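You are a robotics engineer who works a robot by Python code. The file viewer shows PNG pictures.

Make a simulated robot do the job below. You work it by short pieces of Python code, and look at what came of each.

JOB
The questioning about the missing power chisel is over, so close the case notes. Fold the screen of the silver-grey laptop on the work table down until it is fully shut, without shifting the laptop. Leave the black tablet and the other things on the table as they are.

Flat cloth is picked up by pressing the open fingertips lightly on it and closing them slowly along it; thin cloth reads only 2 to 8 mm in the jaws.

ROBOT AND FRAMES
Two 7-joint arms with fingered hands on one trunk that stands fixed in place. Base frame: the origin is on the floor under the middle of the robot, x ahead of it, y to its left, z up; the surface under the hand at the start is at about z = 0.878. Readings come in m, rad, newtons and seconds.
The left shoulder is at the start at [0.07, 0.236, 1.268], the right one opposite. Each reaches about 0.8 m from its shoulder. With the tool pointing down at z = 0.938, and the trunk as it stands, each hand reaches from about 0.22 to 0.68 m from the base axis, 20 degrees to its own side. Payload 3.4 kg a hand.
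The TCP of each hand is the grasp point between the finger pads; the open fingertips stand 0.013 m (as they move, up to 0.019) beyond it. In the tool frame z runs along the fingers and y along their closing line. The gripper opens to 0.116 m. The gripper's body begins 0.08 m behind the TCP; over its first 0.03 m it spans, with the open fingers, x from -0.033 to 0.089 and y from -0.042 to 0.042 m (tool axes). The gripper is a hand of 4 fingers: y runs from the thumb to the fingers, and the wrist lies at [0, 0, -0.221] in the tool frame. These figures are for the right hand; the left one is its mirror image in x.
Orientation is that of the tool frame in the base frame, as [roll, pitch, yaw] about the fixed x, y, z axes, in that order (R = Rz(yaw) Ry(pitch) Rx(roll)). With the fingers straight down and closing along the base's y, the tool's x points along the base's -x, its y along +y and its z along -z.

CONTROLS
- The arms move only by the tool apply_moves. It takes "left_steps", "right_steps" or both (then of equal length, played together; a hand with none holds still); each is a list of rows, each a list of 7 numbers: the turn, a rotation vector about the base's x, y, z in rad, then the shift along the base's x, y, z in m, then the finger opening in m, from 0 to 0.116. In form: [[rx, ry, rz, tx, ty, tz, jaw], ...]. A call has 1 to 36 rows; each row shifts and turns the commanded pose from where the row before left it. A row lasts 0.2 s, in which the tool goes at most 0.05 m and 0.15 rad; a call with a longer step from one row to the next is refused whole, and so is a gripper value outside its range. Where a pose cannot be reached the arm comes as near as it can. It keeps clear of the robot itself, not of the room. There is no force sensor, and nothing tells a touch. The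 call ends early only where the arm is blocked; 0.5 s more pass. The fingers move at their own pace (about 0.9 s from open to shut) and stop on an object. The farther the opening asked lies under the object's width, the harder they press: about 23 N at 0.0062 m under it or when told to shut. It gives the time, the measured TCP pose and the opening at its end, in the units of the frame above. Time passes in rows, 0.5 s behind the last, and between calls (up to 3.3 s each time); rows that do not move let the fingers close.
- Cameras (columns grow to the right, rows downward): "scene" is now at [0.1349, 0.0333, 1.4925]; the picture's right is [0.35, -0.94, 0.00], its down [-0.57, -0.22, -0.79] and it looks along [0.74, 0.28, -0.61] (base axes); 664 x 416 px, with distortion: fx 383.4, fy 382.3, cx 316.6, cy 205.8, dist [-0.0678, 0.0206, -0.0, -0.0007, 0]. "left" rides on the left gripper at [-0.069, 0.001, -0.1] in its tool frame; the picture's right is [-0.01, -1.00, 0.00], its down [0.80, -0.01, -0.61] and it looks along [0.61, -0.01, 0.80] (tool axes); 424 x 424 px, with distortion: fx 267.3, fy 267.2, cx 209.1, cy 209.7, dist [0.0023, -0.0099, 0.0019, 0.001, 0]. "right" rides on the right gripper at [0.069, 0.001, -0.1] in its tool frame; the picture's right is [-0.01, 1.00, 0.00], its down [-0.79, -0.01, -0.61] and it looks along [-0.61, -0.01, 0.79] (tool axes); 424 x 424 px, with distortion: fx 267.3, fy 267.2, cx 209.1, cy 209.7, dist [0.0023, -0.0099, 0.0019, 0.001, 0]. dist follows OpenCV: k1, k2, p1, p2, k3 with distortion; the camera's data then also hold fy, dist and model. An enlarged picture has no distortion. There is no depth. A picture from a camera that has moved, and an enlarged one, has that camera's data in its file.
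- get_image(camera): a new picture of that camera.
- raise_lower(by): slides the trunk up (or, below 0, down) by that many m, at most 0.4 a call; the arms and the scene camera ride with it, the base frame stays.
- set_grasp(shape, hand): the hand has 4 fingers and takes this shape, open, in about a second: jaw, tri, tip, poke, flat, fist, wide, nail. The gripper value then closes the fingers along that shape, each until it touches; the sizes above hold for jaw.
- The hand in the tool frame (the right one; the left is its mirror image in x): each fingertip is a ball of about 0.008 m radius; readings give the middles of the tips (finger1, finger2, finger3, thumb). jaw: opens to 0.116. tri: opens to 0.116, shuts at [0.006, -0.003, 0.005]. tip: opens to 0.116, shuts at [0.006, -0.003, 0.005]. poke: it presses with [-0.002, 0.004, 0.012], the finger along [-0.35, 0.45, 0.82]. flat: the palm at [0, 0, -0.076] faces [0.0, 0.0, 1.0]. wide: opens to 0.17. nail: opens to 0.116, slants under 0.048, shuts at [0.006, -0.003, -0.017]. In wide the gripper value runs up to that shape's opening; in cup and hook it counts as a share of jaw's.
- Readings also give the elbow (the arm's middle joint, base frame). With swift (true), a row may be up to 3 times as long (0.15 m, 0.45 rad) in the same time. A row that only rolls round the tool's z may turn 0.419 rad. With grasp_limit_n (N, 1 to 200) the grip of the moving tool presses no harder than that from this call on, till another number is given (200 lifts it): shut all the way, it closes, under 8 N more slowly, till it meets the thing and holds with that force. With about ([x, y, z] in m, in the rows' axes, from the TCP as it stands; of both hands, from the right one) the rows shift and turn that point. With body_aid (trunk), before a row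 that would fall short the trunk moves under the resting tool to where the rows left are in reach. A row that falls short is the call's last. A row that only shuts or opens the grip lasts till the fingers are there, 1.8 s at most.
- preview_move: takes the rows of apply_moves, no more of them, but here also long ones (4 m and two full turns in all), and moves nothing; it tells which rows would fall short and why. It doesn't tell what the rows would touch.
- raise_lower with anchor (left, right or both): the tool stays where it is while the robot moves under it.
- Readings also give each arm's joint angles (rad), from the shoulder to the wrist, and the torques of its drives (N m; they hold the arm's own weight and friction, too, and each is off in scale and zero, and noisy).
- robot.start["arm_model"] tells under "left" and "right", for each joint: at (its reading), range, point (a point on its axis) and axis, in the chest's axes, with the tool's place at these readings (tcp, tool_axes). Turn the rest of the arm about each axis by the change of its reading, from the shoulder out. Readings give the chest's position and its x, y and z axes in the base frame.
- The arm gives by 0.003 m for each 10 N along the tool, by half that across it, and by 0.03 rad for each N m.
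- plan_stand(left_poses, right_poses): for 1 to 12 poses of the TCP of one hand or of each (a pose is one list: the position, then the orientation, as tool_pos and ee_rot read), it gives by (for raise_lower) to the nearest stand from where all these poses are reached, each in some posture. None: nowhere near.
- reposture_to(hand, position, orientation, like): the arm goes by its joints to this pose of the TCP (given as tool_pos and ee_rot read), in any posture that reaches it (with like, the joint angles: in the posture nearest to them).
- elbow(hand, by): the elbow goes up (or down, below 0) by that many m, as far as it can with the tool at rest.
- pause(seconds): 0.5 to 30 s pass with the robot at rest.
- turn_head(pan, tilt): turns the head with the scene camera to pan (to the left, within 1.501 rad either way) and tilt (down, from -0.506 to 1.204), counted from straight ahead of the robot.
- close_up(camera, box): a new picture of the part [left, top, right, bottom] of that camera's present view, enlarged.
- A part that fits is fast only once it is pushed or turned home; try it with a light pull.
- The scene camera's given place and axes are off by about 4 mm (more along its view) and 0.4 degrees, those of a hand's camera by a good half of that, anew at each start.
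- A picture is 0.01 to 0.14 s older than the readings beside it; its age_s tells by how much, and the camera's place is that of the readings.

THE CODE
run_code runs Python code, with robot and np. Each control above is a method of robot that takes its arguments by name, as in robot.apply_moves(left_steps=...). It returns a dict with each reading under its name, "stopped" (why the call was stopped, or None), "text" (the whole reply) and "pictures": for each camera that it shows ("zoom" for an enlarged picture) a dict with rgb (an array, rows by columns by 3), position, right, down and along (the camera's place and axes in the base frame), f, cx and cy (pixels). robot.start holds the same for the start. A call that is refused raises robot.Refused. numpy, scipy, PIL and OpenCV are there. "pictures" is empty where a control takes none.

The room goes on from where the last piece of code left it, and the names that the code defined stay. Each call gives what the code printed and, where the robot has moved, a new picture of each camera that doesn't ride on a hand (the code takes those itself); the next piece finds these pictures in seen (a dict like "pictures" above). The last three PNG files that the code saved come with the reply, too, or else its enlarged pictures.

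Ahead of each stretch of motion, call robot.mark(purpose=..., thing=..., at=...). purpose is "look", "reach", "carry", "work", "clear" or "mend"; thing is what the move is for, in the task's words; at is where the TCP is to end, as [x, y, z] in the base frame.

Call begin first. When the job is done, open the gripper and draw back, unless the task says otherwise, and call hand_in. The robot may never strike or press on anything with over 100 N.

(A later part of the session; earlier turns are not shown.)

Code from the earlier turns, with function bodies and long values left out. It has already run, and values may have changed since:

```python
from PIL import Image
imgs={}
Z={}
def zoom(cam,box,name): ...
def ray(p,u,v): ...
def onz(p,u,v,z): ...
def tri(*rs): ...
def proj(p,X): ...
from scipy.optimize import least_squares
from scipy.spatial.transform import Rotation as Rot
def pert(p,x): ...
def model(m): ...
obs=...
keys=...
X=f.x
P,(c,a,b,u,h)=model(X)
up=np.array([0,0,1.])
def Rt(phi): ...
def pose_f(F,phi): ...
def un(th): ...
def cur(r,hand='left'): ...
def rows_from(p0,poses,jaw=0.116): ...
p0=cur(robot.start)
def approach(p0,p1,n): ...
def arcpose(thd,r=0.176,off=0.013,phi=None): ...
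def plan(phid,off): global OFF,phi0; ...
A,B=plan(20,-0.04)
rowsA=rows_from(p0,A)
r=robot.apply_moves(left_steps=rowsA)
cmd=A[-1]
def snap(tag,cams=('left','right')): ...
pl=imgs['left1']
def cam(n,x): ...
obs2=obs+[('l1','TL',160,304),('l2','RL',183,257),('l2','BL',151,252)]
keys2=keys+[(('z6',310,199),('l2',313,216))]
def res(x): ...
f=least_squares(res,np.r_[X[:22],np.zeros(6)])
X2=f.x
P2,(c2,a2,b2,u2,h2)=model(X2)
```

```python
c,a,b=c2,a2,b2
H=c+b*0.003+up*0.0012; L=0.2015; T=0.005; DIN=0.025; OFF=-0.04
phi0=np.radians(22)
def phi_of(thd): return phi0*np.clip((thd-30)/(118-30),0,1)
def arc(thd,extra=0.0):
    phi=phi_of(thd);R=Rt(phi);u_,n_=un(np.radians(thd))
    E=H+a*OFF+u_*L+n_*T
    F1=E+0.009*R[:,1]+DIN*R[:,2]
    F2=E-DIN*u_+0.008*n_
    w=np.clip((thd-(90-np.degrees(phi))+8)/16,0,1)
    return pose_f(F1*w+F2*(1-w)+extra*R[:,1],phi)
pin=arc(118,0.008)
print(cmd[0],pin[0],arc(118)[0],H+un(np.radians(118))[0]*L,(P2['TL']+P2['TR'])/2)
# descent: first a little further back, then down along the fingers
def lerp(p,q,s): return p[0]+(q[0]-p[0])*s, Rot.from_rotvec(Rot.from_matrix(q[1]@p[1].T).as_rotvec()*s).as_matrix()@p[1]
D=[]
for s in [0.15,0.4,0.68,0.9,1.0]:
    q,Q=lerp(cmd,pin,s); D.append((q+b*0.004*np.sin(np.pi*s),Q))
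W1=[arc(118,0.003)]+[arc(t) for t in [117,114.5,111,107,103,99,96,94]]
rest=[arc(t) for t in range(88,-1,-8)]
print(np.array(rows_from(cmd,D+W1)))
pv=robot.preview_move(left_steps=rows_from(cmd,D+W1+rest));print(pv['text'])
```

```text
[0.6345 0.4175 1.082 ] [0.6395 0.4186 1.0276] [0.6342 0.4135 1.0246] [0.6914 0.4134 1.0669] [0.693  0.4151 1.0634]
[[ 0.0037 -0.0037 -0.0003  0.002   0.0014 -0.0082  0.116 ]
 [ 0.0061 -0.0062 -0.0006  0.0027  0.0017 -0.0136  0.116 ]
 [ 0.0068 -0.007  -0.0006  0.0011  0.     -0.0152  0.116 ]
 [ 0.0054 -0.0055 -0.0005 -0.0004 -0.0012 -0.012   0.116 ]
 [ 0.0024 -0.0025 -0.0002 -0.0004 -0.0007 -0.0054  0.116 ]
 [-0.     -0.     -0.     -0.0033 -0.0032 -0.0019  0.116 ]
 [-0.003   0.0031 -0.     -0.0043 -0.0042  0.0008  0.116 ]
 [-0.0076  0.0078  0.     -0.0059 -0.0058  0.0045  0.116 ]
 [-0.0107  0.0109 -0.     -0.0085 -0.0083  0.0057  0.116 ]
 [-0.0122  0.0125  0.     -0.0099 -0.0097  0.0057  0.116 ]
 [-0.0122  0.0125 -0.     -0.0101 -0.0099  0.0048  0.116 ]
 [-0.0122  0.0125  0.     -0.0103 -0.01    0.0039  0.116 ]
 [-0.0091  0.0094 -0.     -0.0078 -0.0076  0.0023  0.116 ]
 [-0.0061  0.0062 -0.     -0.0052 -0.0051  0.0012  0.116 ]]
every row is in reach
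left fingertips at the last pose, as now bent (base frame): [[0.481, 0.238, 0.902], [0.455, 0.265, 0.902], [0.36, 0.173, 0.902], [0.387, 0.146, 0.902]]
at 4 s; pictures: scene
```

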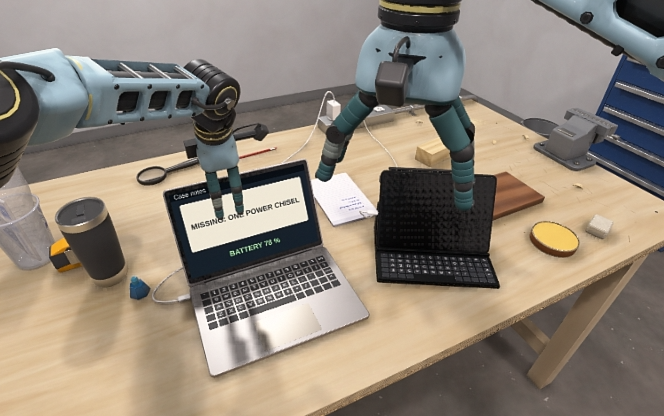

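```python
robot.mark(purpose='work',thing='screen of the silver-grey laptop',at=[float(v) for v in W1[-1][0]])
r=robot.apply_moves(left_steps=rows_from(cmd,D+W1))
print(r['text']); cmd=W1[-1]; print(cmd[0])
snap('2')
```

```text
clock: 7.4
left_tool_pos: [0.5737, 0.3535, 1.0562]
left_ee_rot: [2.858, 0.004, 2.342]
left_finger_gap: 0.1162
left_shape: jaw
left_fingertips: [[-0.0194, 0.0648, 0.0056], [0.0192, 0.0637, 0.0066], [0.0192, -0.0659, 0.0058], [-0.0184, -0.066, 0.0051]]
left_joint angles: [-0.911, 2.428, 0.576, 1.513, -1.309, 1.049, -1.805]
left_joint torques: [8.95, 2.53, 4.62, -1.82, 0.36, 0.22, 0.0]
left_elbow: [0.2548, 0.4043, 1.3814]
right_tool_pos: [0.4514, 0.0734, 1.2906]
right_ee_rot: [-3.14, 0.0, -3.141]
right_finger_gap: 0.1158
right_shape: jaw
right_fingertips: [[0.0199, 0.0658, 0.0056], [-0.019, 0.0666, 0.0047], [-0.0188, -0.0655, 0.0055], [0.019, -0.0667, 0.0056]]
right_joint angles: [2.107, -0.131, -1.496, 0.892, -1.143, 1.894, 2.683]
right_joint torques: [9.59, 4.94, 4.87, -2.39, 0.05, 0.02, -0.1]
right_elbow: [0.2985, -0.174, 1.4057]
left joints allow a turn about the tool's z of: [1.222, -4.887]
trunk travel left (down, up): [-0.775, 0.165]
chest position: [0.0042, 0.0011, 1.2685]
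chest axes: [[1.0, -0.0001, -0.0032], [0.0001, 1.0, -0.0015], [0.0032, 0.0015, 1.0]]
head pan, tilt: [0.358, 0.658]
[0.5741 0.3549 1.0547]
at 7 s; pictures: scene, left2.png, right2.png
```

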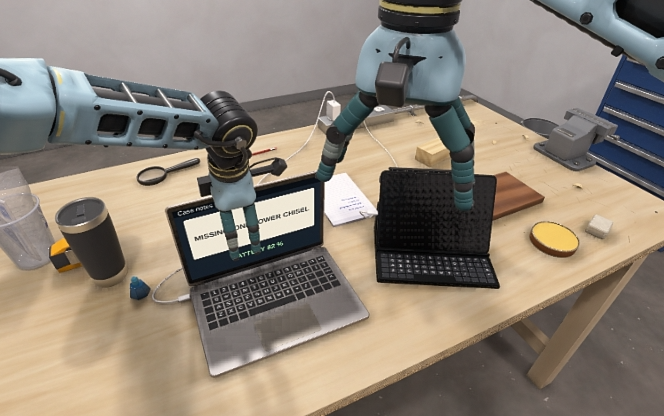

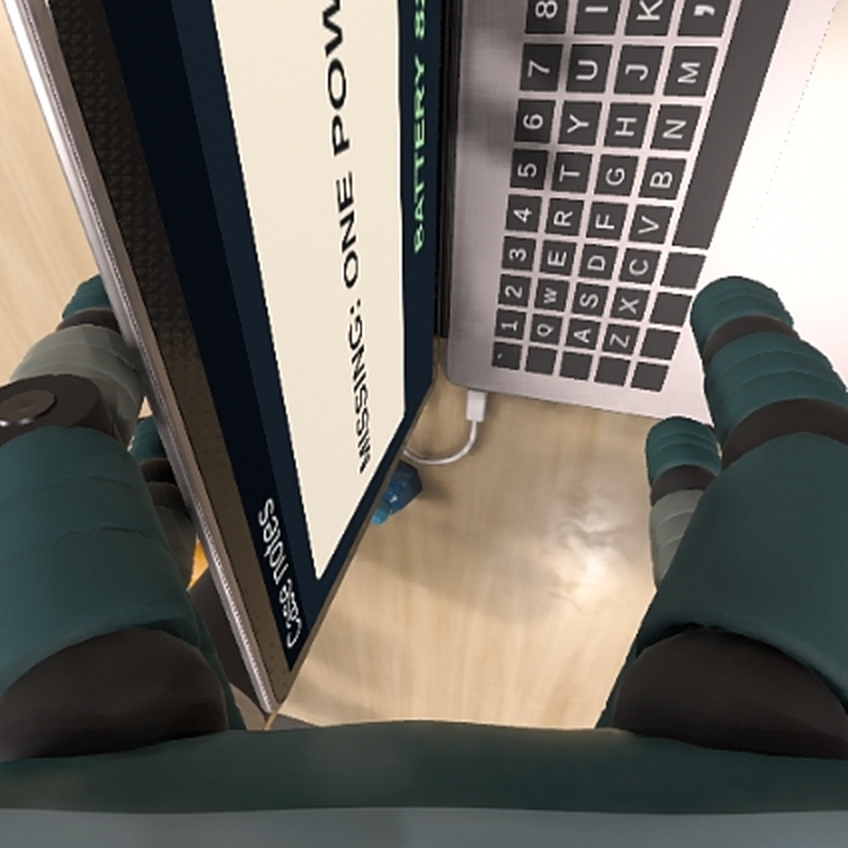

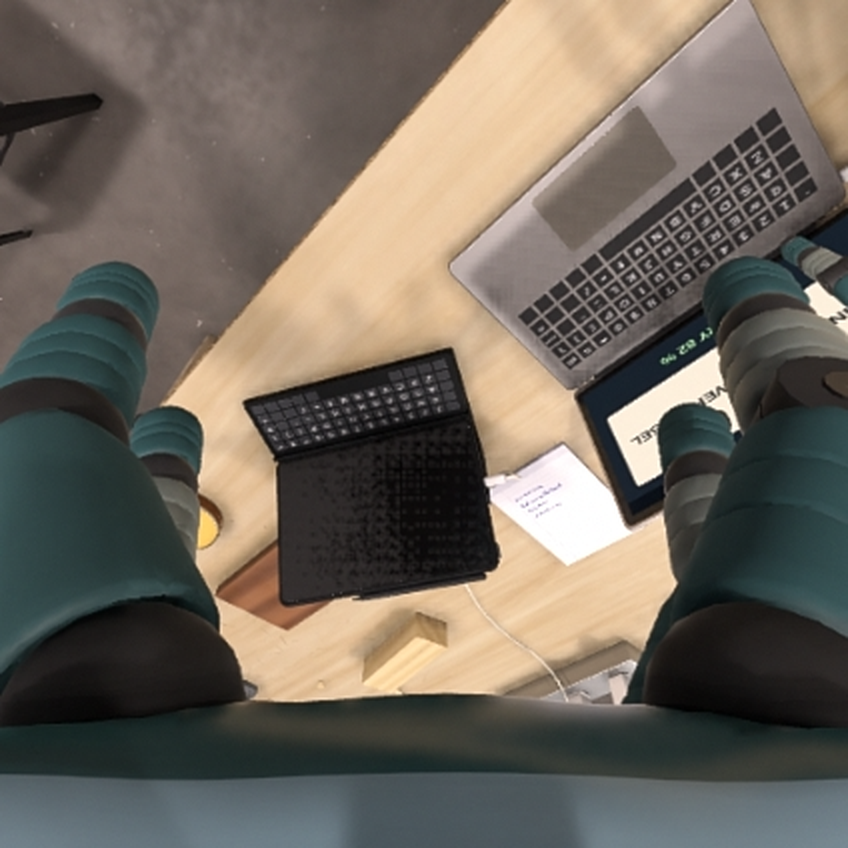

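```python
for thd in [90,92,94,96]:
    u_,n_=un(np.radians(thd));print(thd,proj(imgs['left2'],H-a*0.15+u_*L)*2+.5)
print(proj(imgs['left2'],P2['RL'])*2+.5)
ths=[92,89,85,80,75,70,65,60,55,50,45,40,35,30,25,21,17,14,12,11]
W2=[arc(t) for t in ths]
rw=rows_from(cmd,W2)
pv=robot.preview_move(left_steps=rw);print(pv['text'])
if pv['text'].startswith('every row'):
    robot.mark(purpose='work',thing='screen of the silver-grey laptop',at=[float(v) for v in W2[-1][0]])
    r=robot.apply_moves(left_steps=rw)
    print(r['text']); cmd=W2[-1]; print(cmd[0])
    snap('3')
```

```text
90 [283.85   729.1899]
92 [263.878  722.0581]
94 [244.7194 714.3012]
96 [226.4333 705.9731]
[447.7739 387.3886]
every row is in reach
left fingertips at the last pose, as now bent (base frame): [[0.484, 0.241, 0.935], [0.457, 0.268, 0.935], [0.364, 0.177, 0.935], [0.391, 0.15, 0.935]]
clock: 11.9
left_tool_pos: [0.4249, 0.21, 0.9401]
left_ee_rot: [3.142, 0.005, 2.346]
left_finger_gap: 0.1157
left_shape: jaw
left_fingertips: [[-0.0191, 0.0658, 0.0042], [0.0187, 0.0668, 0.0061], [0.0192, -0.0659, 0.0058], [-0.0184, -0.066, 0.0051]]
left_joint angles: [-1.03, 2.498, 0.56, 1.976, -1.361, 0.82, -1.34]
left_joint torques: [9.15, 1.82, 4.75, -1.37, 0.06, -0.04, -0.04]
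left_elbow: [0.2805, 0.3855, 1.3624]
right_tool_pos: [0.4512, 0.0734, 1.2905]
right_ee_rot: [-3.14, 0.0, -3.141]
right_finger_gap: 0.1158
right_shape: jaw
right_fingertips: [[0.0199, 0.0658, 0.0056], [-0.019, 0.0666, 0.0047], [-0.0188, -0.0655, 0.0055], [0.019, -0.0667, 0.0056]]
right_joint angles: [2.105, -0.131, -1.497, 0.89, -1.143, 1.892, 2.683]
right_joint torques: [9.39, 4.7, 4.88, -2.68, 0.07, 0.07, -0.12]
right_elbow: [0.2985, -0.174, 1.4057]
left joints allow a turn about the tool's z of: [1.571, -4.363]
trunk travel left (down, up): [-0.775, 0.165]
chest position: [0.0032, 0.0013, 1.2693]
chest axes: [[1.0, 0.0, -0.0029], [0.0, 1.0, -0.0012], [0.0029, 0.0012, 1.0]]
head pan, tilt: [0.358, 0.658]
[0.4263 0.2106 0.9404]
at 12 s; pictures: scene, left3.png, right3.png
```

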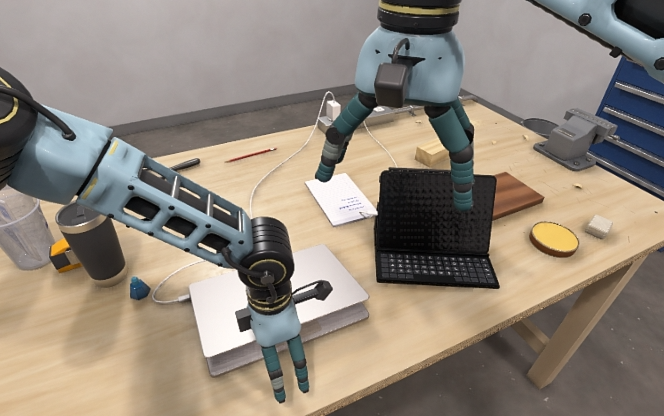

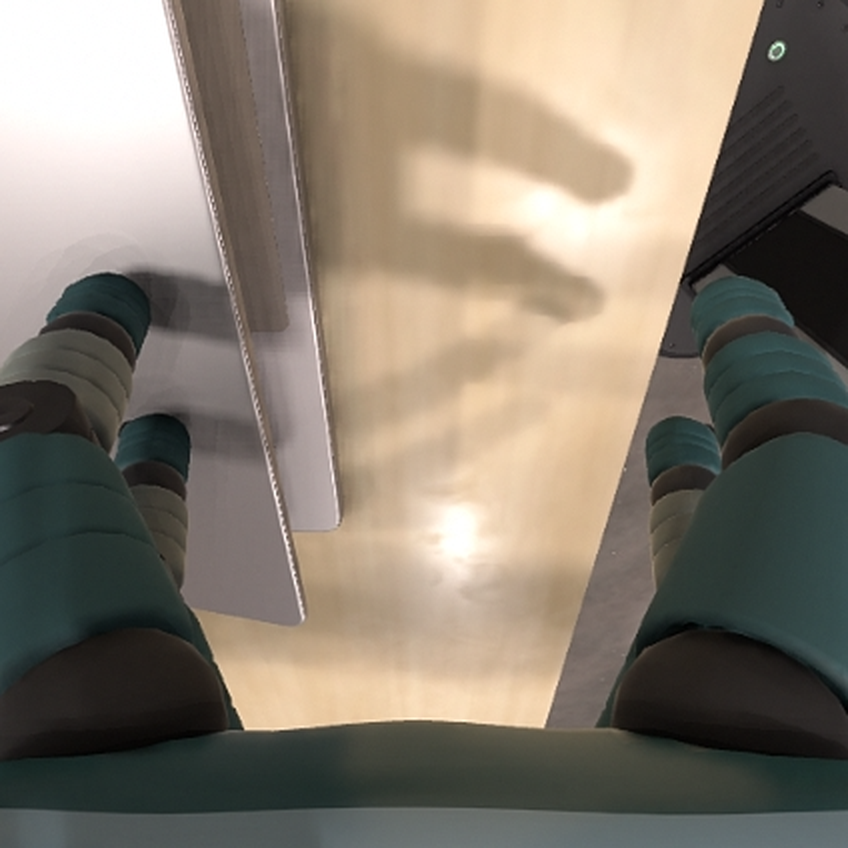

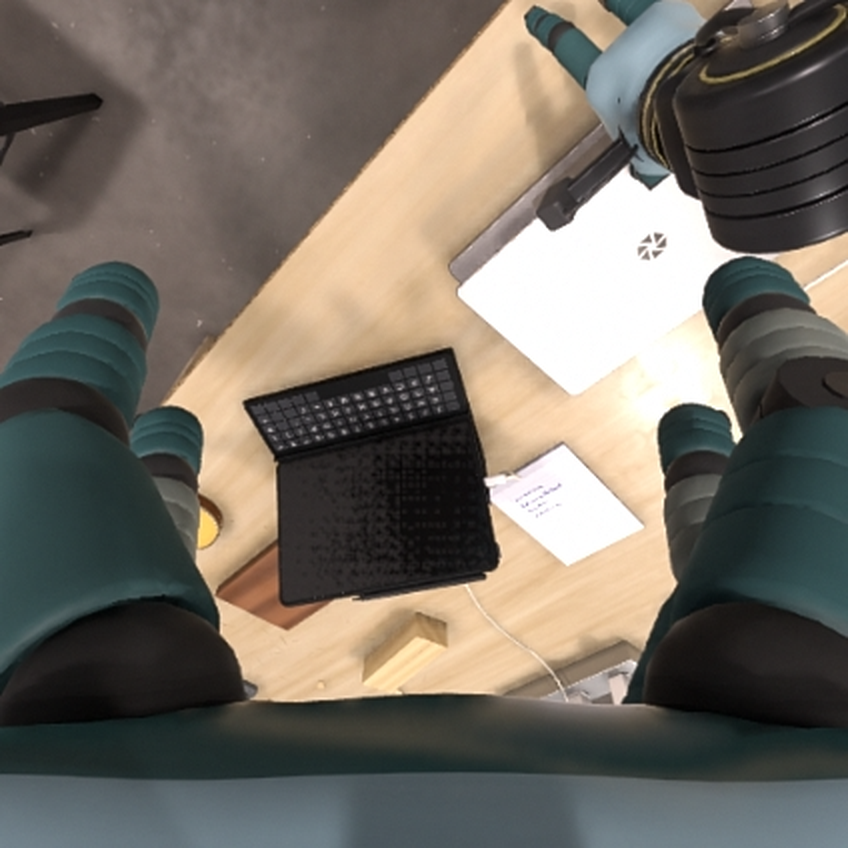

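```python
zoom('scene',[170,325,280,395],'z10')
zoom('scene',[290,275,400,345],'z11')
zoom('left',[110,240,200,330],'l4')
```

```text
z10 (415, 664, 3) {'position': array([0.1363, 0.0324, 1.4929]), 'right': array([ 0.3498, -0.9368,  0.0001]), 'down': array([-0.5755, -0.2149, -0.7891]), 'along': array([ 0.7393,  0.276 , -0.6143]), 'f': 2152.1, 'cx': 856.6, 'cy': -675.9, 'age_s': 0.033}
z11 (415, 664, 3) {'position': array([0.1363, 0.0324, 1.4929]), 'right': array([ 0.3498, -0.9368,  0.0001]), 'down': array([-0.5755, -0.2149, -0.7891]), 'along': array([ 0.7393,  0.276 , -0.6143]), 'f': 2216.3, 'cx': 165.4, 'cy': -402.3, 'age_s': 0.033}
l4 (424, 424, 3) {'position': array([0.4732, 0.1604, 1.0399]), 'right': array([-0.7093, -0.705 , -0.0011]), 'down': array([-0.5631,  0.5655,  0.6025]), 'along': array([-0.4241,  0.428 , -0.7982]), 'f': 1258.3, 'cx': 466.8, 'cy': -141.9, 'age_s': 0.042}
at 12 s; pictures: z10.png, z11.png, l4.png
```

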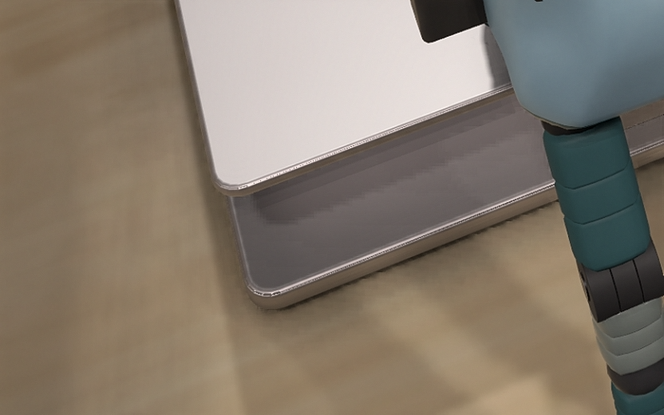

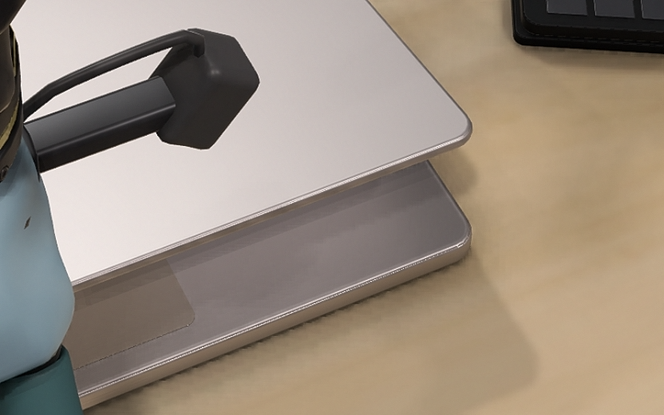

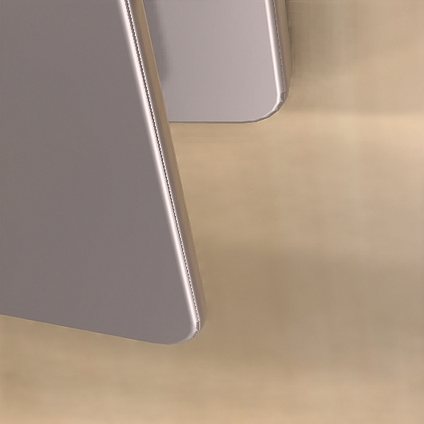

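```python
lt=tri(ray(cam('z10',X2),218,194),ray(cam('l4',X2),205,351));bt=tri(ray(cam('z10',X2),254,301),ray(cam('l4',X2),285,123))
print(lt,bt,lt[0]-bt[0],(lt[0]-bt[0])@b,(lt[0]-bt[0])@a)
pm,Rm=cur(r)
tips=[pm+Rm@np.array(t) for t in r['left_fingertips']];print(tips)
print([(t-lt[0])@b for t in tips])
for thd in [9,10,11,12]:
    u_,n_=un(np.radians(thd));print(thd,proj(cam('z10',X2),H-a*0.1503+u_*.207+n_*0.005),proj(cam('z11',X2),H+a*0.1503+u_*.207+n_*0.005),proj(cam('l4',X2),H-a*0.1503+u_*.207+n_*0.005))
print(proj(cam('z10',X2),P2['FL']),proj(cam('z11',X2),P2['FR']),proj(cam('l4',X2),P2['FL']))
print(arc(0)[0],arc(5)[0])
```

```text
(array([0.376, 0.315, 0.933]), [np.float64(1.5760685844587362e-05), np.float64(1.5760685844410847e-05)]) (array([0.3711, 0.3095, 0.8877]), [np.float64(0.0003696731972676055), np.float64(0.0003696731972675519)]) [0.005  0.0055 0.0452] 0.007356885233494563 -0.0004385545605545965
[array([0.4853, 0.2424, 0.936 ]), array([0.4595, 0.2701, 0.9339]), array([0.3644, 0.1776, 0.9342]), array([0.3907, 0.1506, 0.9351])]
[np.float64(0.027461899978261477), np.float64(0.0283941623819106), np.float64(-0.10430638517890868), np.float64(-0.10433948163546497)]
9 [223.4833 219.2355] [479.2132 153.7511] [236.5711 313.7283]
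10 [220.6778 210.3129] [479.0713 144.9358] [228.8238 334.0815]
11 [217.8225 201.1731] [478.8251 135.9571] [220.4577 354.9554]
12 [214.9186 191.8196] [478.474  126.8186] [211.4493 376.3634]
[250.8117 303.2151] [475.7539 239.2642] [291.1107 124.9895]
[0.4222 0.2066 0.907 ] [0.4235 0.2078 0.9223]
at 12 s; pictures: none, as the robot has not moved
```

```python
W3=[arc(t) for t in [9.5,7,4.5,2.5,1,0]]
W3+=[(W3[-1][0]-up*0.0018,W3[-1][1]),(W3[-1][0]-up*0.003,W3[-1][1])]
rw=rows_from(cmd,W3)
robot.mark(purpose='work',thing='screen of the silver-grey laptop',at=[float(v) for v in W3[-1][0]])
r=robot.apply_moves(left_steps=rw)
print(r['text']); cmd=W3[-1]; print(cmd[0])
zoom('scene',[170,325,280,395],'z12')
zoom('scene',[290,275,400,345],'z13')
snap('4',('left',))
```

```text
clock: 14.1
left_tool_pos: [0.4201, 0.2046, 0.9046]
left_ee_rot: [3.135, 0.006, 2.341]
left_finger_gap: 0.116
left_shape: jaw
left_fingertips: [[-0.0191, 0.0653, 0.0049], [0.0194, 0.0674, 0.0045], [0.0192, -0.0659, 0.0058], [-0.0184, -0.066, 0.0051]]
left_joint angles: [-1.161, 2.508, 0.593, 1.939, -1.482, 0.791, -1.264]
left_joint torques: [9.12, 1.31, 3.55, -0.76, -0.1, -0.08, 0.03]
left_elbow: [0.2885, 0.3862, 1.3385]
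right_tool_pos: [0.4517, 0.0718, 1.291]
right_ee_rot: [-3.14, 0.0, -3.141]
right_finger_gap: 0.1158
right_shape: jaw
right_fingertips: [[0.0199, 0.0658, 0.0056], [-0.019, 0.0666, 0.0047], [-0.0188, -0.0655, 0.0055], [0.019, -0.0667, 0.0056]]
right_joint angles: [2.105, -0.133, -1.497, 0.89, -1.143, 1.89, 2.683]
right_joint torques: [9.19, 4.12, 4.8, -2.94, 0.05, 0.08, -0.15]
right_elbow: [0.2985, -0.174, 1.4057]
left joints allow a turn about the tool's z of: [1.745, -4.189]
trunk travel left (down, up): [-0.775, 0.165]
chest position: [0.0034, 0.0003, 1.2697]
chest axes: [[1.0, 0.0, -0.0023], [0.0, 1.0, -0.0007], [0.0023, 0.0007, 1.0]]
head pan, tilt: [0.358, 0.658]
[0.4222 0.2066 0.904 ]
z12 (415, 664, 3) {'position': array([0.1354, 0.0317, 1.4935]), 'right': array([ 0.3497, -0.9368, -0.0001]), 'down': array([-0.575 , -0.2146, -0.7896]), 'along': array([ 0.7397,  0.2762, -0.6137]), 'f': 2152.1, 'cx': 856.6, 'cy': -675.9, 'age_s': 0.042}
z13 (415, 664, 3) {'position': array([0.1354, 0.0317, 1.4935]), 'right': array([ 0.3497, -0.9368, -0.0001]), 'down': array([-0.575 , -0.2146, -0.7896]), 'along': array([ 0.7397,  0.2762, -0.6137]), 'f': 2216.3, 'cx': 165.4, 'cy': -402.3, 'age_s': 0.042}
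at 14 s; pictures: scene, z12.png, z13.png, left4.png
```

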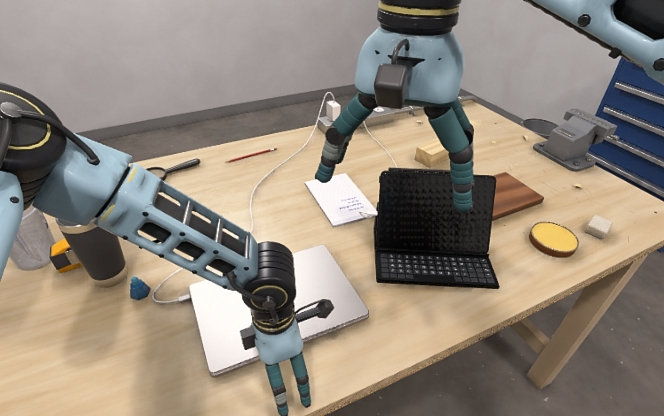

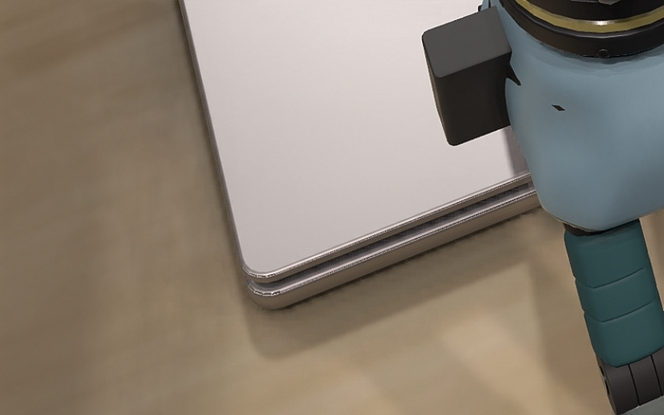

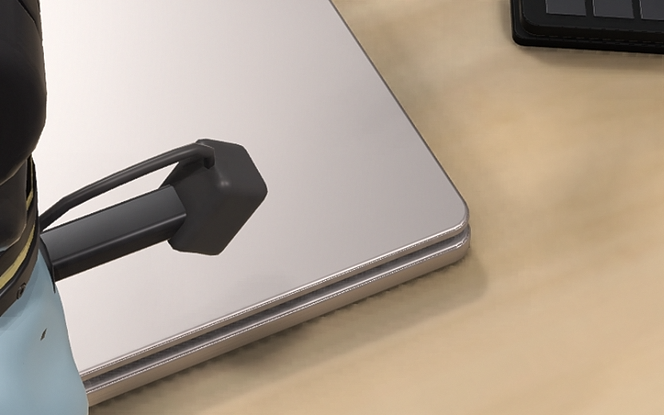

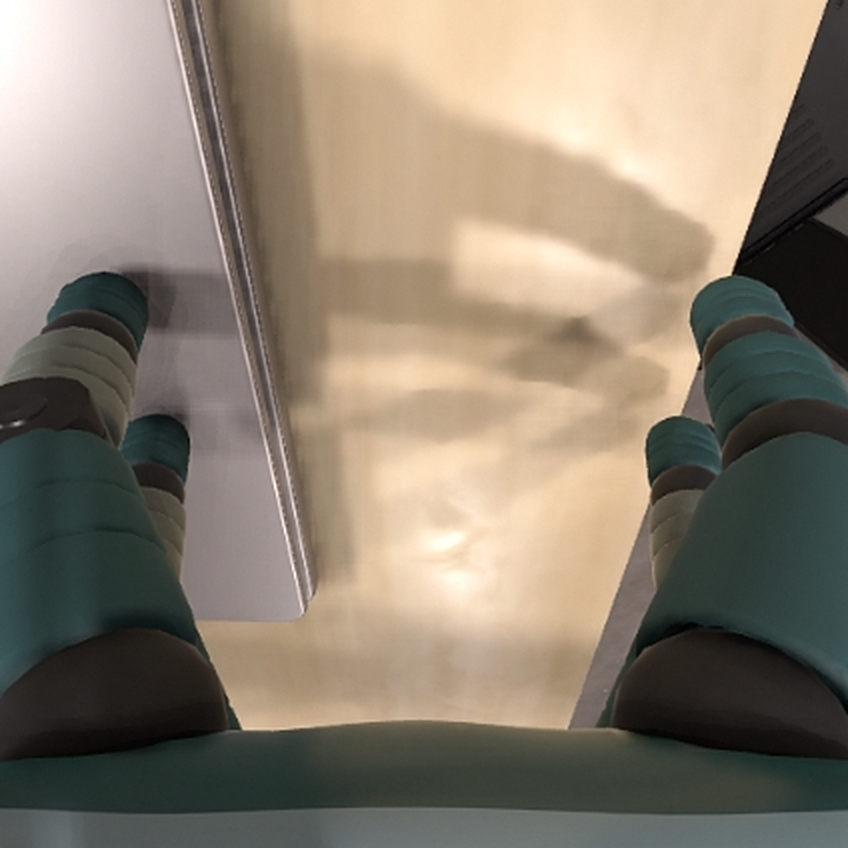

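```python
zoom('left',[115,260,185,330],'l5')
zoom('left',[65,0,135,70],'l6')
zoom('scene',[160,260,270,330],'z14')
```

```text
l5 (424, 424, 3) {'position': array([0.4686, 0.1559, 1.0042]), 'right': array([-0.7099, -0.7043, -0.0088]), 'down': array([-0.5657,  0.5626,  0.6029]), 'along': array([-0.4197,  0.4329, -0.7978]), 'f': 1618.7, 'cx': 569.9, 'cy': -303.6, 'age_s': 0.017}
l6 (424, 424, 3) {'position': array([0.4686, 0.1559, 1.0042]), 'right': array([-0.7099, -0.7043, -0.0088]), 'down': array([-0.5657,  0.5626,  0.6029]), 'along': array([-0.4197,  0.4329, -0.7978]), 'f': 1572.2, 'cx': 859.9, 'cy': 1249.5, 'age_s': 0.017}
z14 (415, 664, 3) {'position': array([0.1354, 0.0317, 1.4935]), 'right': array([ 0.3497, -0.9368, -0.0001]), 'down': array([-0.575 , -0.2146, -0.7896]), 'along': array([ 0.7397,  0.2762, -0.6137]), 'f': 2202.5, 'cx': 923.4, 'cy': -313.1, 'age_s': 0.042}
at 14 s; pictures: l5.png, l6.png, z14.png
```

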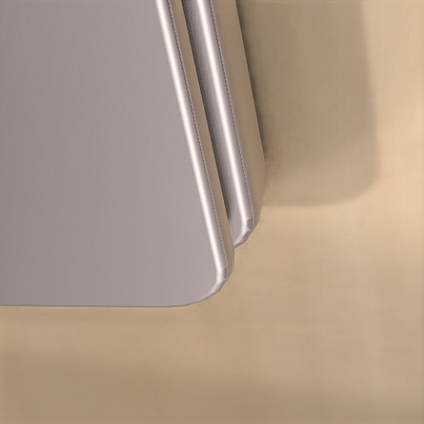

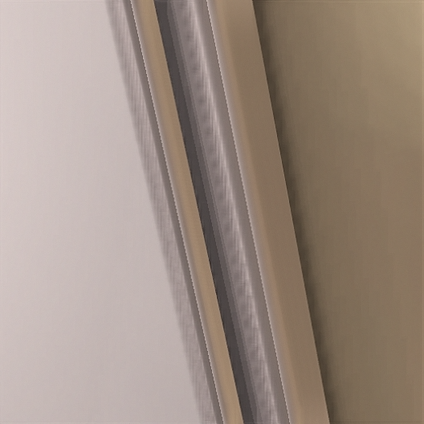

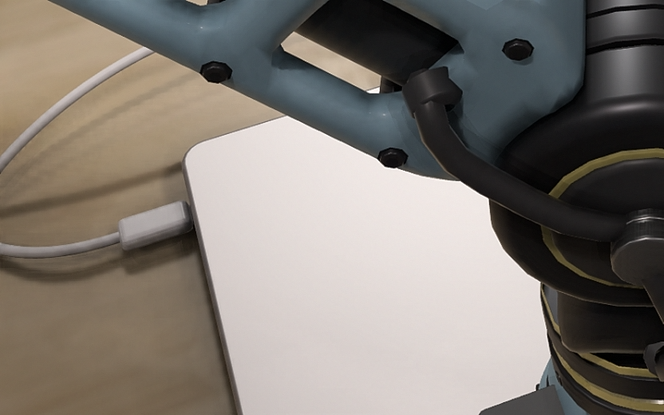

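```python
lt=tri(ray(cam('z12',X2),249,283),ray(cam('l5',X2),229,307));bt=tri(ray(cam('z12',X2),254,301),ray(cam('l5',X2),250,247))
print(lt,bt,lt[0]-bt[0],(lt[0]-bt[0])@b,(lt[0]-bt[0])@a)
RL=onz(cam('z6',X2),248,166,0.8878)
for dz in [0,0.003,0.005,0.007,0.009]: print(dz,proj(cam('z14',X2),RL+up*dz), proj(cam('z12',X2),bt[0]+up*dz),proj(cam('l5',X2),bt[0]+up*dz))
pm,Rm=cur(r)
print([pm+Rm@np.array(t) for t in r['left_fingertips']])
for dz in [0.003,0.006]: print(robot.preview_move(left_steps=[[0,0,0,0,0,-dz,0.116]])['text'])
zoom('scene',[270,225,380,295],'z15')
zoom('right',[210,110,310,210],'r5')
```

```text
(array([0.3727, 0.311 , 0.8945]), [np.float64(0.0007503838059958336), np.float64(0.0007503838059956773)]) (array([0.3718, 0.3104, 0.8861]), [np.float64(0.0006672795509179499), np.float64(0.0006672795509179951)]) [0.0009 0.0006 0.0084] 0.0010363703611909903 0.00020877105947460353
0 [187.0154 168.8225] [253.1665 298.8227] [255.0035 244.1159]
0.003 [185.2267 163.1803] [251.3558 293.5183] [251.0158 265.3993]
0.005 [184.0294 159.4038] [250.1426 289.9646] [248.3038 279.8739]
0.007 [182.8283 155.6151] [248.9247 286.3969] [245.5478 294.5835]
0.009 [181.6233 151.8143] [247.7019 282.8149] [242.7467 309.5338]
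[array([0.4803, 0.2364, 0.9002]), array([0.455 , 0.2655, 0.9004]), array([0.3595, 0.1725, 0.8983]), array([0.3856, 0.1454, 0.8992])]
every row is in reach
left fingertips at the last pose, as now bent (base frame): [[0.481, 0.238, 0.896], [0.455, 0.266, 0.897], [0.36, 0.173, 0.896], [0.387, 0.146, 0.896]]
every row is in reach
left fingertips at the last pose, as now bent (base frame): [[0.481, 0.238, 0.893], [0.455, 0.266, 0.894], [0.36, 0.173, 0.893], [0.387, 0.146, 0.893]]
z15 (415, 664, 3) {'position': array([0.1354, 0.0317, 1.4935]), 'right': array([ 0.3497, -0.9368, -0.0001]), 'down': array([-0.575 , -0.2146, -0.7896]), 'along': array([ 0.7397,  0.2762, -0.6137]), 'f': 2249.8, 'cx': 282.2, 'cy': -113.1, 'age_s': 0.042}
r5 (424, 424, 3) {'position': array([0.381 , 0.0731, 1.3916]), 'right': array([ 0.01  ,  1.    , -0.0007]), 'down': array([ 0.7958, -0.0076,  0.6054]), 'along': array([ 0.6053, -0.0067, -0.796 ]), 'f': 1130.3, 'cx': -3.2, 'cy': 422.5, 'age_s': 0.021}
at 14 s; pictures: scene, z15.png, r5.png
```

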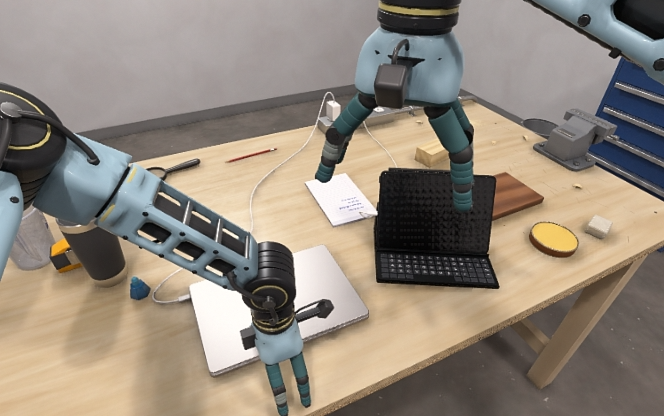

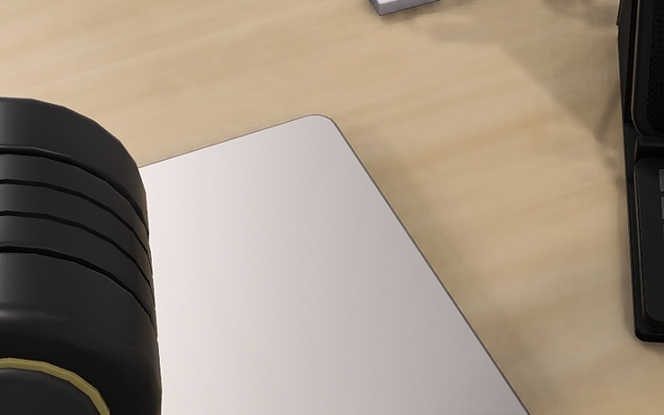

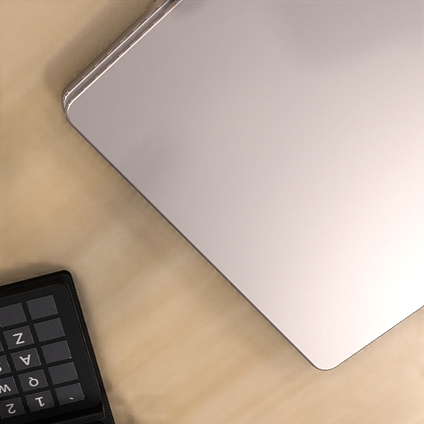

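```python
W4=[(cmd[0]-up*0.002,cmd[1])]
robot.mark(purpose='work',thing='screen of the silver-grey laptop',at=[float(v) for v in W4[-1][0]])
r=robot.apply_moves(left_steps=rows_from(cmd,W4))
print(r['text']); cmd=W4[-1]; print(cmd[0])
zoom('scene',[170,325,280,395],'z16')
zoom('left',[115,260,185,330],'l7')
zoom('left',[65,0,135,70],'l8')
```

```text
clock: 14.8
left_tool_pos: [0.4214, 0.2055, 0.9044]
left_ee_rot: [3.124, 0.006, 2.344]
left_finger_gap: 0.116
left_shape: jaw
left_fingertips: [[-0.0193, 0.0663, 0.0046], [0.0197, 0.0667, 0.0058], [0.0192, -0.0659, 0.0058], [-0.0184, -0.066, 0.0051]]
left_joint angles: [-1.152, 2.529, 0.574, 1.937, -1.48, 0.77, -1.251]
left_joint torques: [8.03, 1.13, 2.74, -1.0, -0.06, -0.21, 0.02]
left_elbow: [0.2933, 0.3816, 1.3435]
right_tool_pos: [0.4509, 0.0718, 1.2912]
right_ee_rot: [-3.14, 0.0, -3.141]
right_finger_gap: 0.1158
right_shape: jaw
right_fingertips: [[0.0199, 0.0658, 0.0056], [-0.019, 0.0666, 0.0047], [-0.0188, -0.0655, 0.0055], [0.019, -0.0667, 0.0056]]
right_joint angles: [2.103, -0.133, -1.499, 0.89, -1.145, 1.89, 2.683]
right_joint torques: [9.08, 4.94, 4.8, -2.99, 0.06, 0.06, -0.16]
right_elbow: [0.2985, -0.174, 1.4057]
left joints allow a turn about the tool's z of: [1.745, -4.189]
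trunk travel left (down, up): [-0.775, 0.165]
chest position: [0.0014, 0.0006, 1.271]
chest axes: [[1.0, 0.0, -0.0017], [0.0, 1.0, -0.0002], [0.0017, 0.0002, 1.0]]
head pan, tilt: [0.358, 0.658]
[0.4222 0.2066 0.902 ]
z16 (415, 664, 3) {'position': array([0.1345, 0.031 , 1.4941]), 'right': array([ 0.3498, -0.9368, -0.0004]), 'down': array([-0.5745, -0.2141, -0.79  ]), 'along': array([ 0.74  ,  0.2765, -0.6131]), 'f': 2152.1, 'cx': 856.6, 'cy': -675.9, 'age_s': 0.044}
l7 (424, 424, 3) {'position': array([0.4683, 0.156 , 1.0047]), 'right': array([-0.7097, -0.7044, -0.0136]), 'down': array([-0.5678,  0.5603,  0.6031]), 'along': array([-0.4171,  0.4358, -0.7975]), 'f': 1618.7, 'cx': 569.9, 'cy': -303.6, 'age_s': 0.02}
l8 (424, 424, 3) {'position': array([0.4683, 0.156 , 1.0047]), 'right': array([-0.7097, -0.7044, -0.0136]), 'down': array([-0.5678,  0.5603,  0.6031]), 'along': array([-0.4171,  0.4358, -0.7975]), 'f': 1572.2, 'cx': 859.9, 'cy': 1249.5, 'age_s': 0.02}
at 15 s; pictures: scene, z16.png, l7.png, l8.png
```

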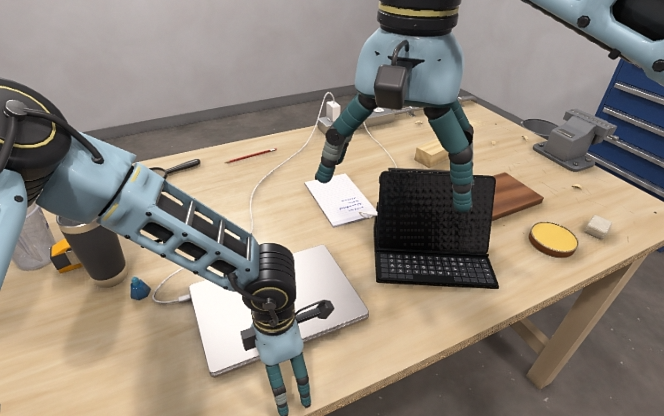

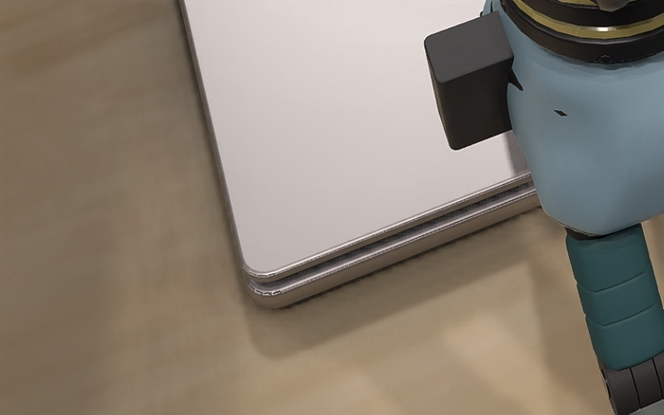

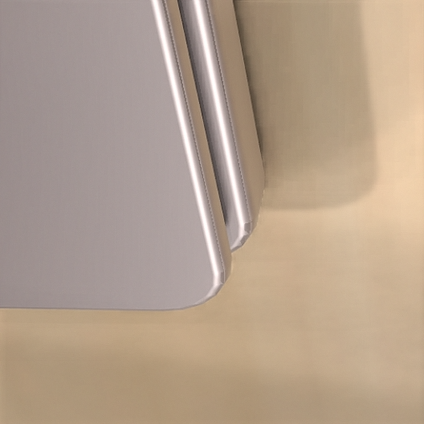

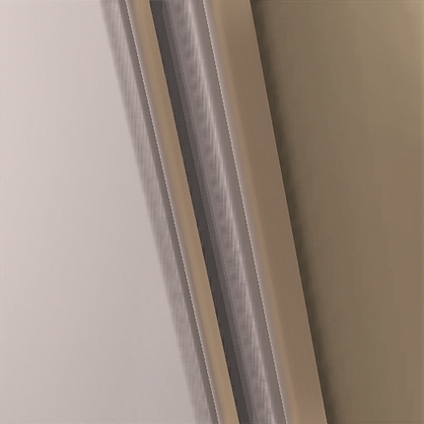

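```python
q0=cmd[0];q3=np.array([0.34,0.33,1.10]);c1=q0+up*0.08;c2_=q3+np.array([0.035,-0.055,-0.04])
C=[]
n=10
for i in range(1,n+1):
    t=i/n;s=t*t*(3-2*t)*0.8+0.2*t
    C.append(((1-s)**3*q0+3*(1-s)**2*s*c1+3*(1-s)*s*s*c2_+s**3*q3,cmd[1]))
rw=rows_from(cmd,C);print(np.array(rw)[:,3:6])
pv=robot.preview_move(left_steps=rw);print(pv['text'])
if pv['text'].startswith('every row'):
    robot.mark(purpose='clear',thing='silver-grey laptop',at=[float(v) for v in q3])
    r=robot.apply_moves(left_steps=rw);cmd=C[-1]
    print(r['text'])
    zoom('scene',[170,325,280,395],'z17')
    zoom('scene',[290,275,400,345],'z18')
    snap('5',('right',))
```

```text
[[-0.0003  0.0004  0.0102]
 [-0.0018  0.0026  0.0192]
 [-0.0049  0.0071  0.0257]
 [-0.0088  0.0129  0.0292]
 [-0.0123  0.0181  0.0297]
 [-0.0143  0.0213  0.0274]
 [-0.0143  0.0215  0.0229]
 [-0.0123  0.0188  0.0172]
 [-0.0089  0.0137  0.0112]
 [-0.0045  0.0071  0.0053]]
every row is in reach
left fingertips at the last pose, as now bent (base frame): [[0.399, 0.362, 1.095], [0.373, 0.39, 1.096], [0.278, 0.297, 1.095], [0.304, 0.269, 1.095]]
clock: 17.4
left_tool_pos: [0.3384, 0.3294, 1.0992]
left_ee_rot: [3.141, 0.007, 2.343]
left_finger_gap: 0.116
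left_shape: jaw
left_fingertips: [[-0.0198, 0.0662, 0.0053], [0.0185, 0.0661, 0.0051], [0.0192, -0.0659, 0.0058], [-0.0184, -0.066, 0.0051]]
left_joint angles: [-0.03, 1.51, 0.25, 2.318, -1.468, 1.766, -1.621]
left_joint torques: [4.48, 8.07, 5.21, -0.59, 0.05, -0.05, 0.03]
left_elbow: [0.098, 0.5081, 1.255]
right_tool_pos: [0.4515, 0.0717, 1.2922]
right_ee_rot: [-3.14, 0.0, -3.141]
right_finger_gap: 0.1158
right_shape: jaw
right_fingertips: [[0.0199, 0.0658, 0.0056], [-0.019, 0.0666, 0.0047], [-0.0188, -0.0655, 0.0055], [0.019, -0.0667, 0.0056]]
right_joint angles: [2.103, -0.129, -1.497, 0.892, -1.143, 1.892, 2.681]
right_joint torques: [9.8, 4.14, 4.91, -2.76, 0.07, 0.12, -0.11]
right_elbow: [0.2973, -0.172, 1.4078]
left joints allow a turn about the tool's z of: [1.396, -4.538]
trunk travel left (down, up): [-0.775, 0.165]
chest position: [0.0032, 0.0016, 1.27]
chest axes: [[1.0, -0.0001, -0.0023], [0.0001, 1.0, -0.0016], [0.0023, 0.0016, 1.0]]
head pan, tilt: [0.358, 0.658]
z17 (415, 664, 3) {'position': array([0.1354, 0.033 , 1.4932]), 'right': array([ 0.3497, -0.9369,  0.0007]), 'down': array([-0.575 , -0.2152, -0.7894]), 'along': array([ 0.7397,  0.2756, -0.6139]), 'f': 2152.1, 'cx': 856.6, 'cy': -675.9, 'age_s': 0.021}
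z18 (415, 664, 3) {'position': array([0.1354, 0.033 , 1.4932]), 'right': array([ 0.3497, -0.9369,  0.0007]), 'down': array([-0.575 , -0.2152, -0.7894]), 'along': array([ 0.7397,  0.2756, -0.6139]), 'f': 2216.3, 'cx': 165.4, 'cy': -402.3, 'age_s': 0.021}
at 17 s; pictures: scene, z17.png, z18.png, right5.png
```

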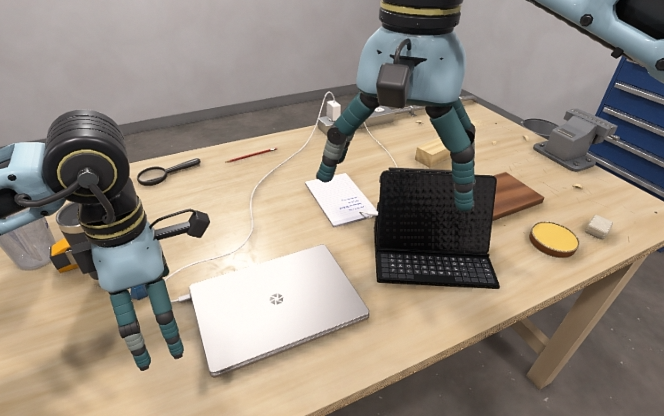

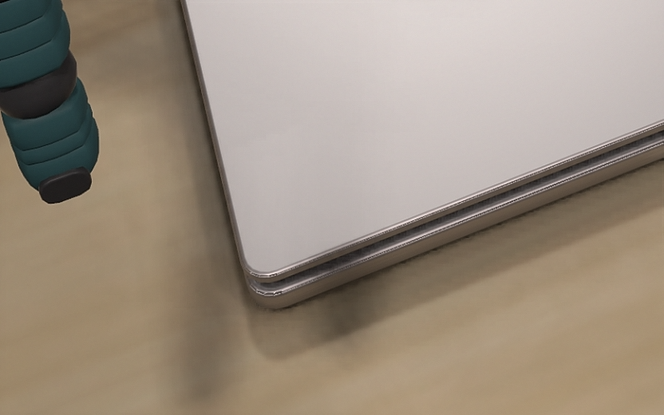

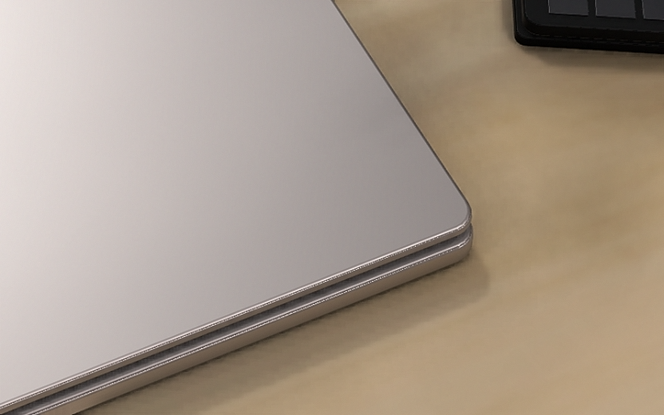

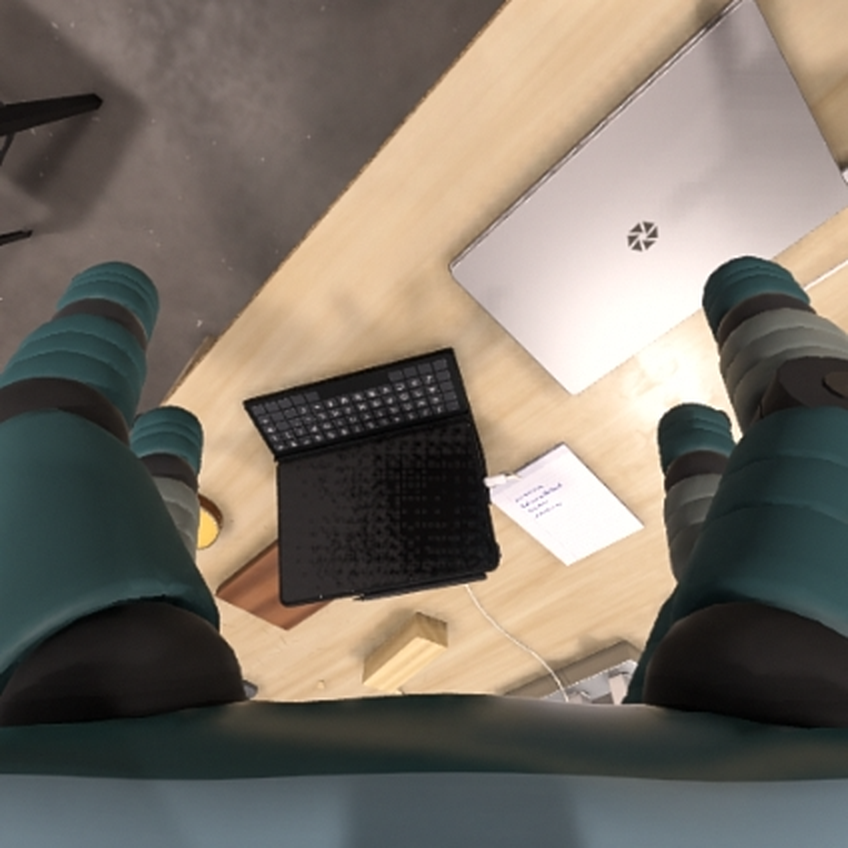

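Request:
hand_in()

```text
Handed in.
```

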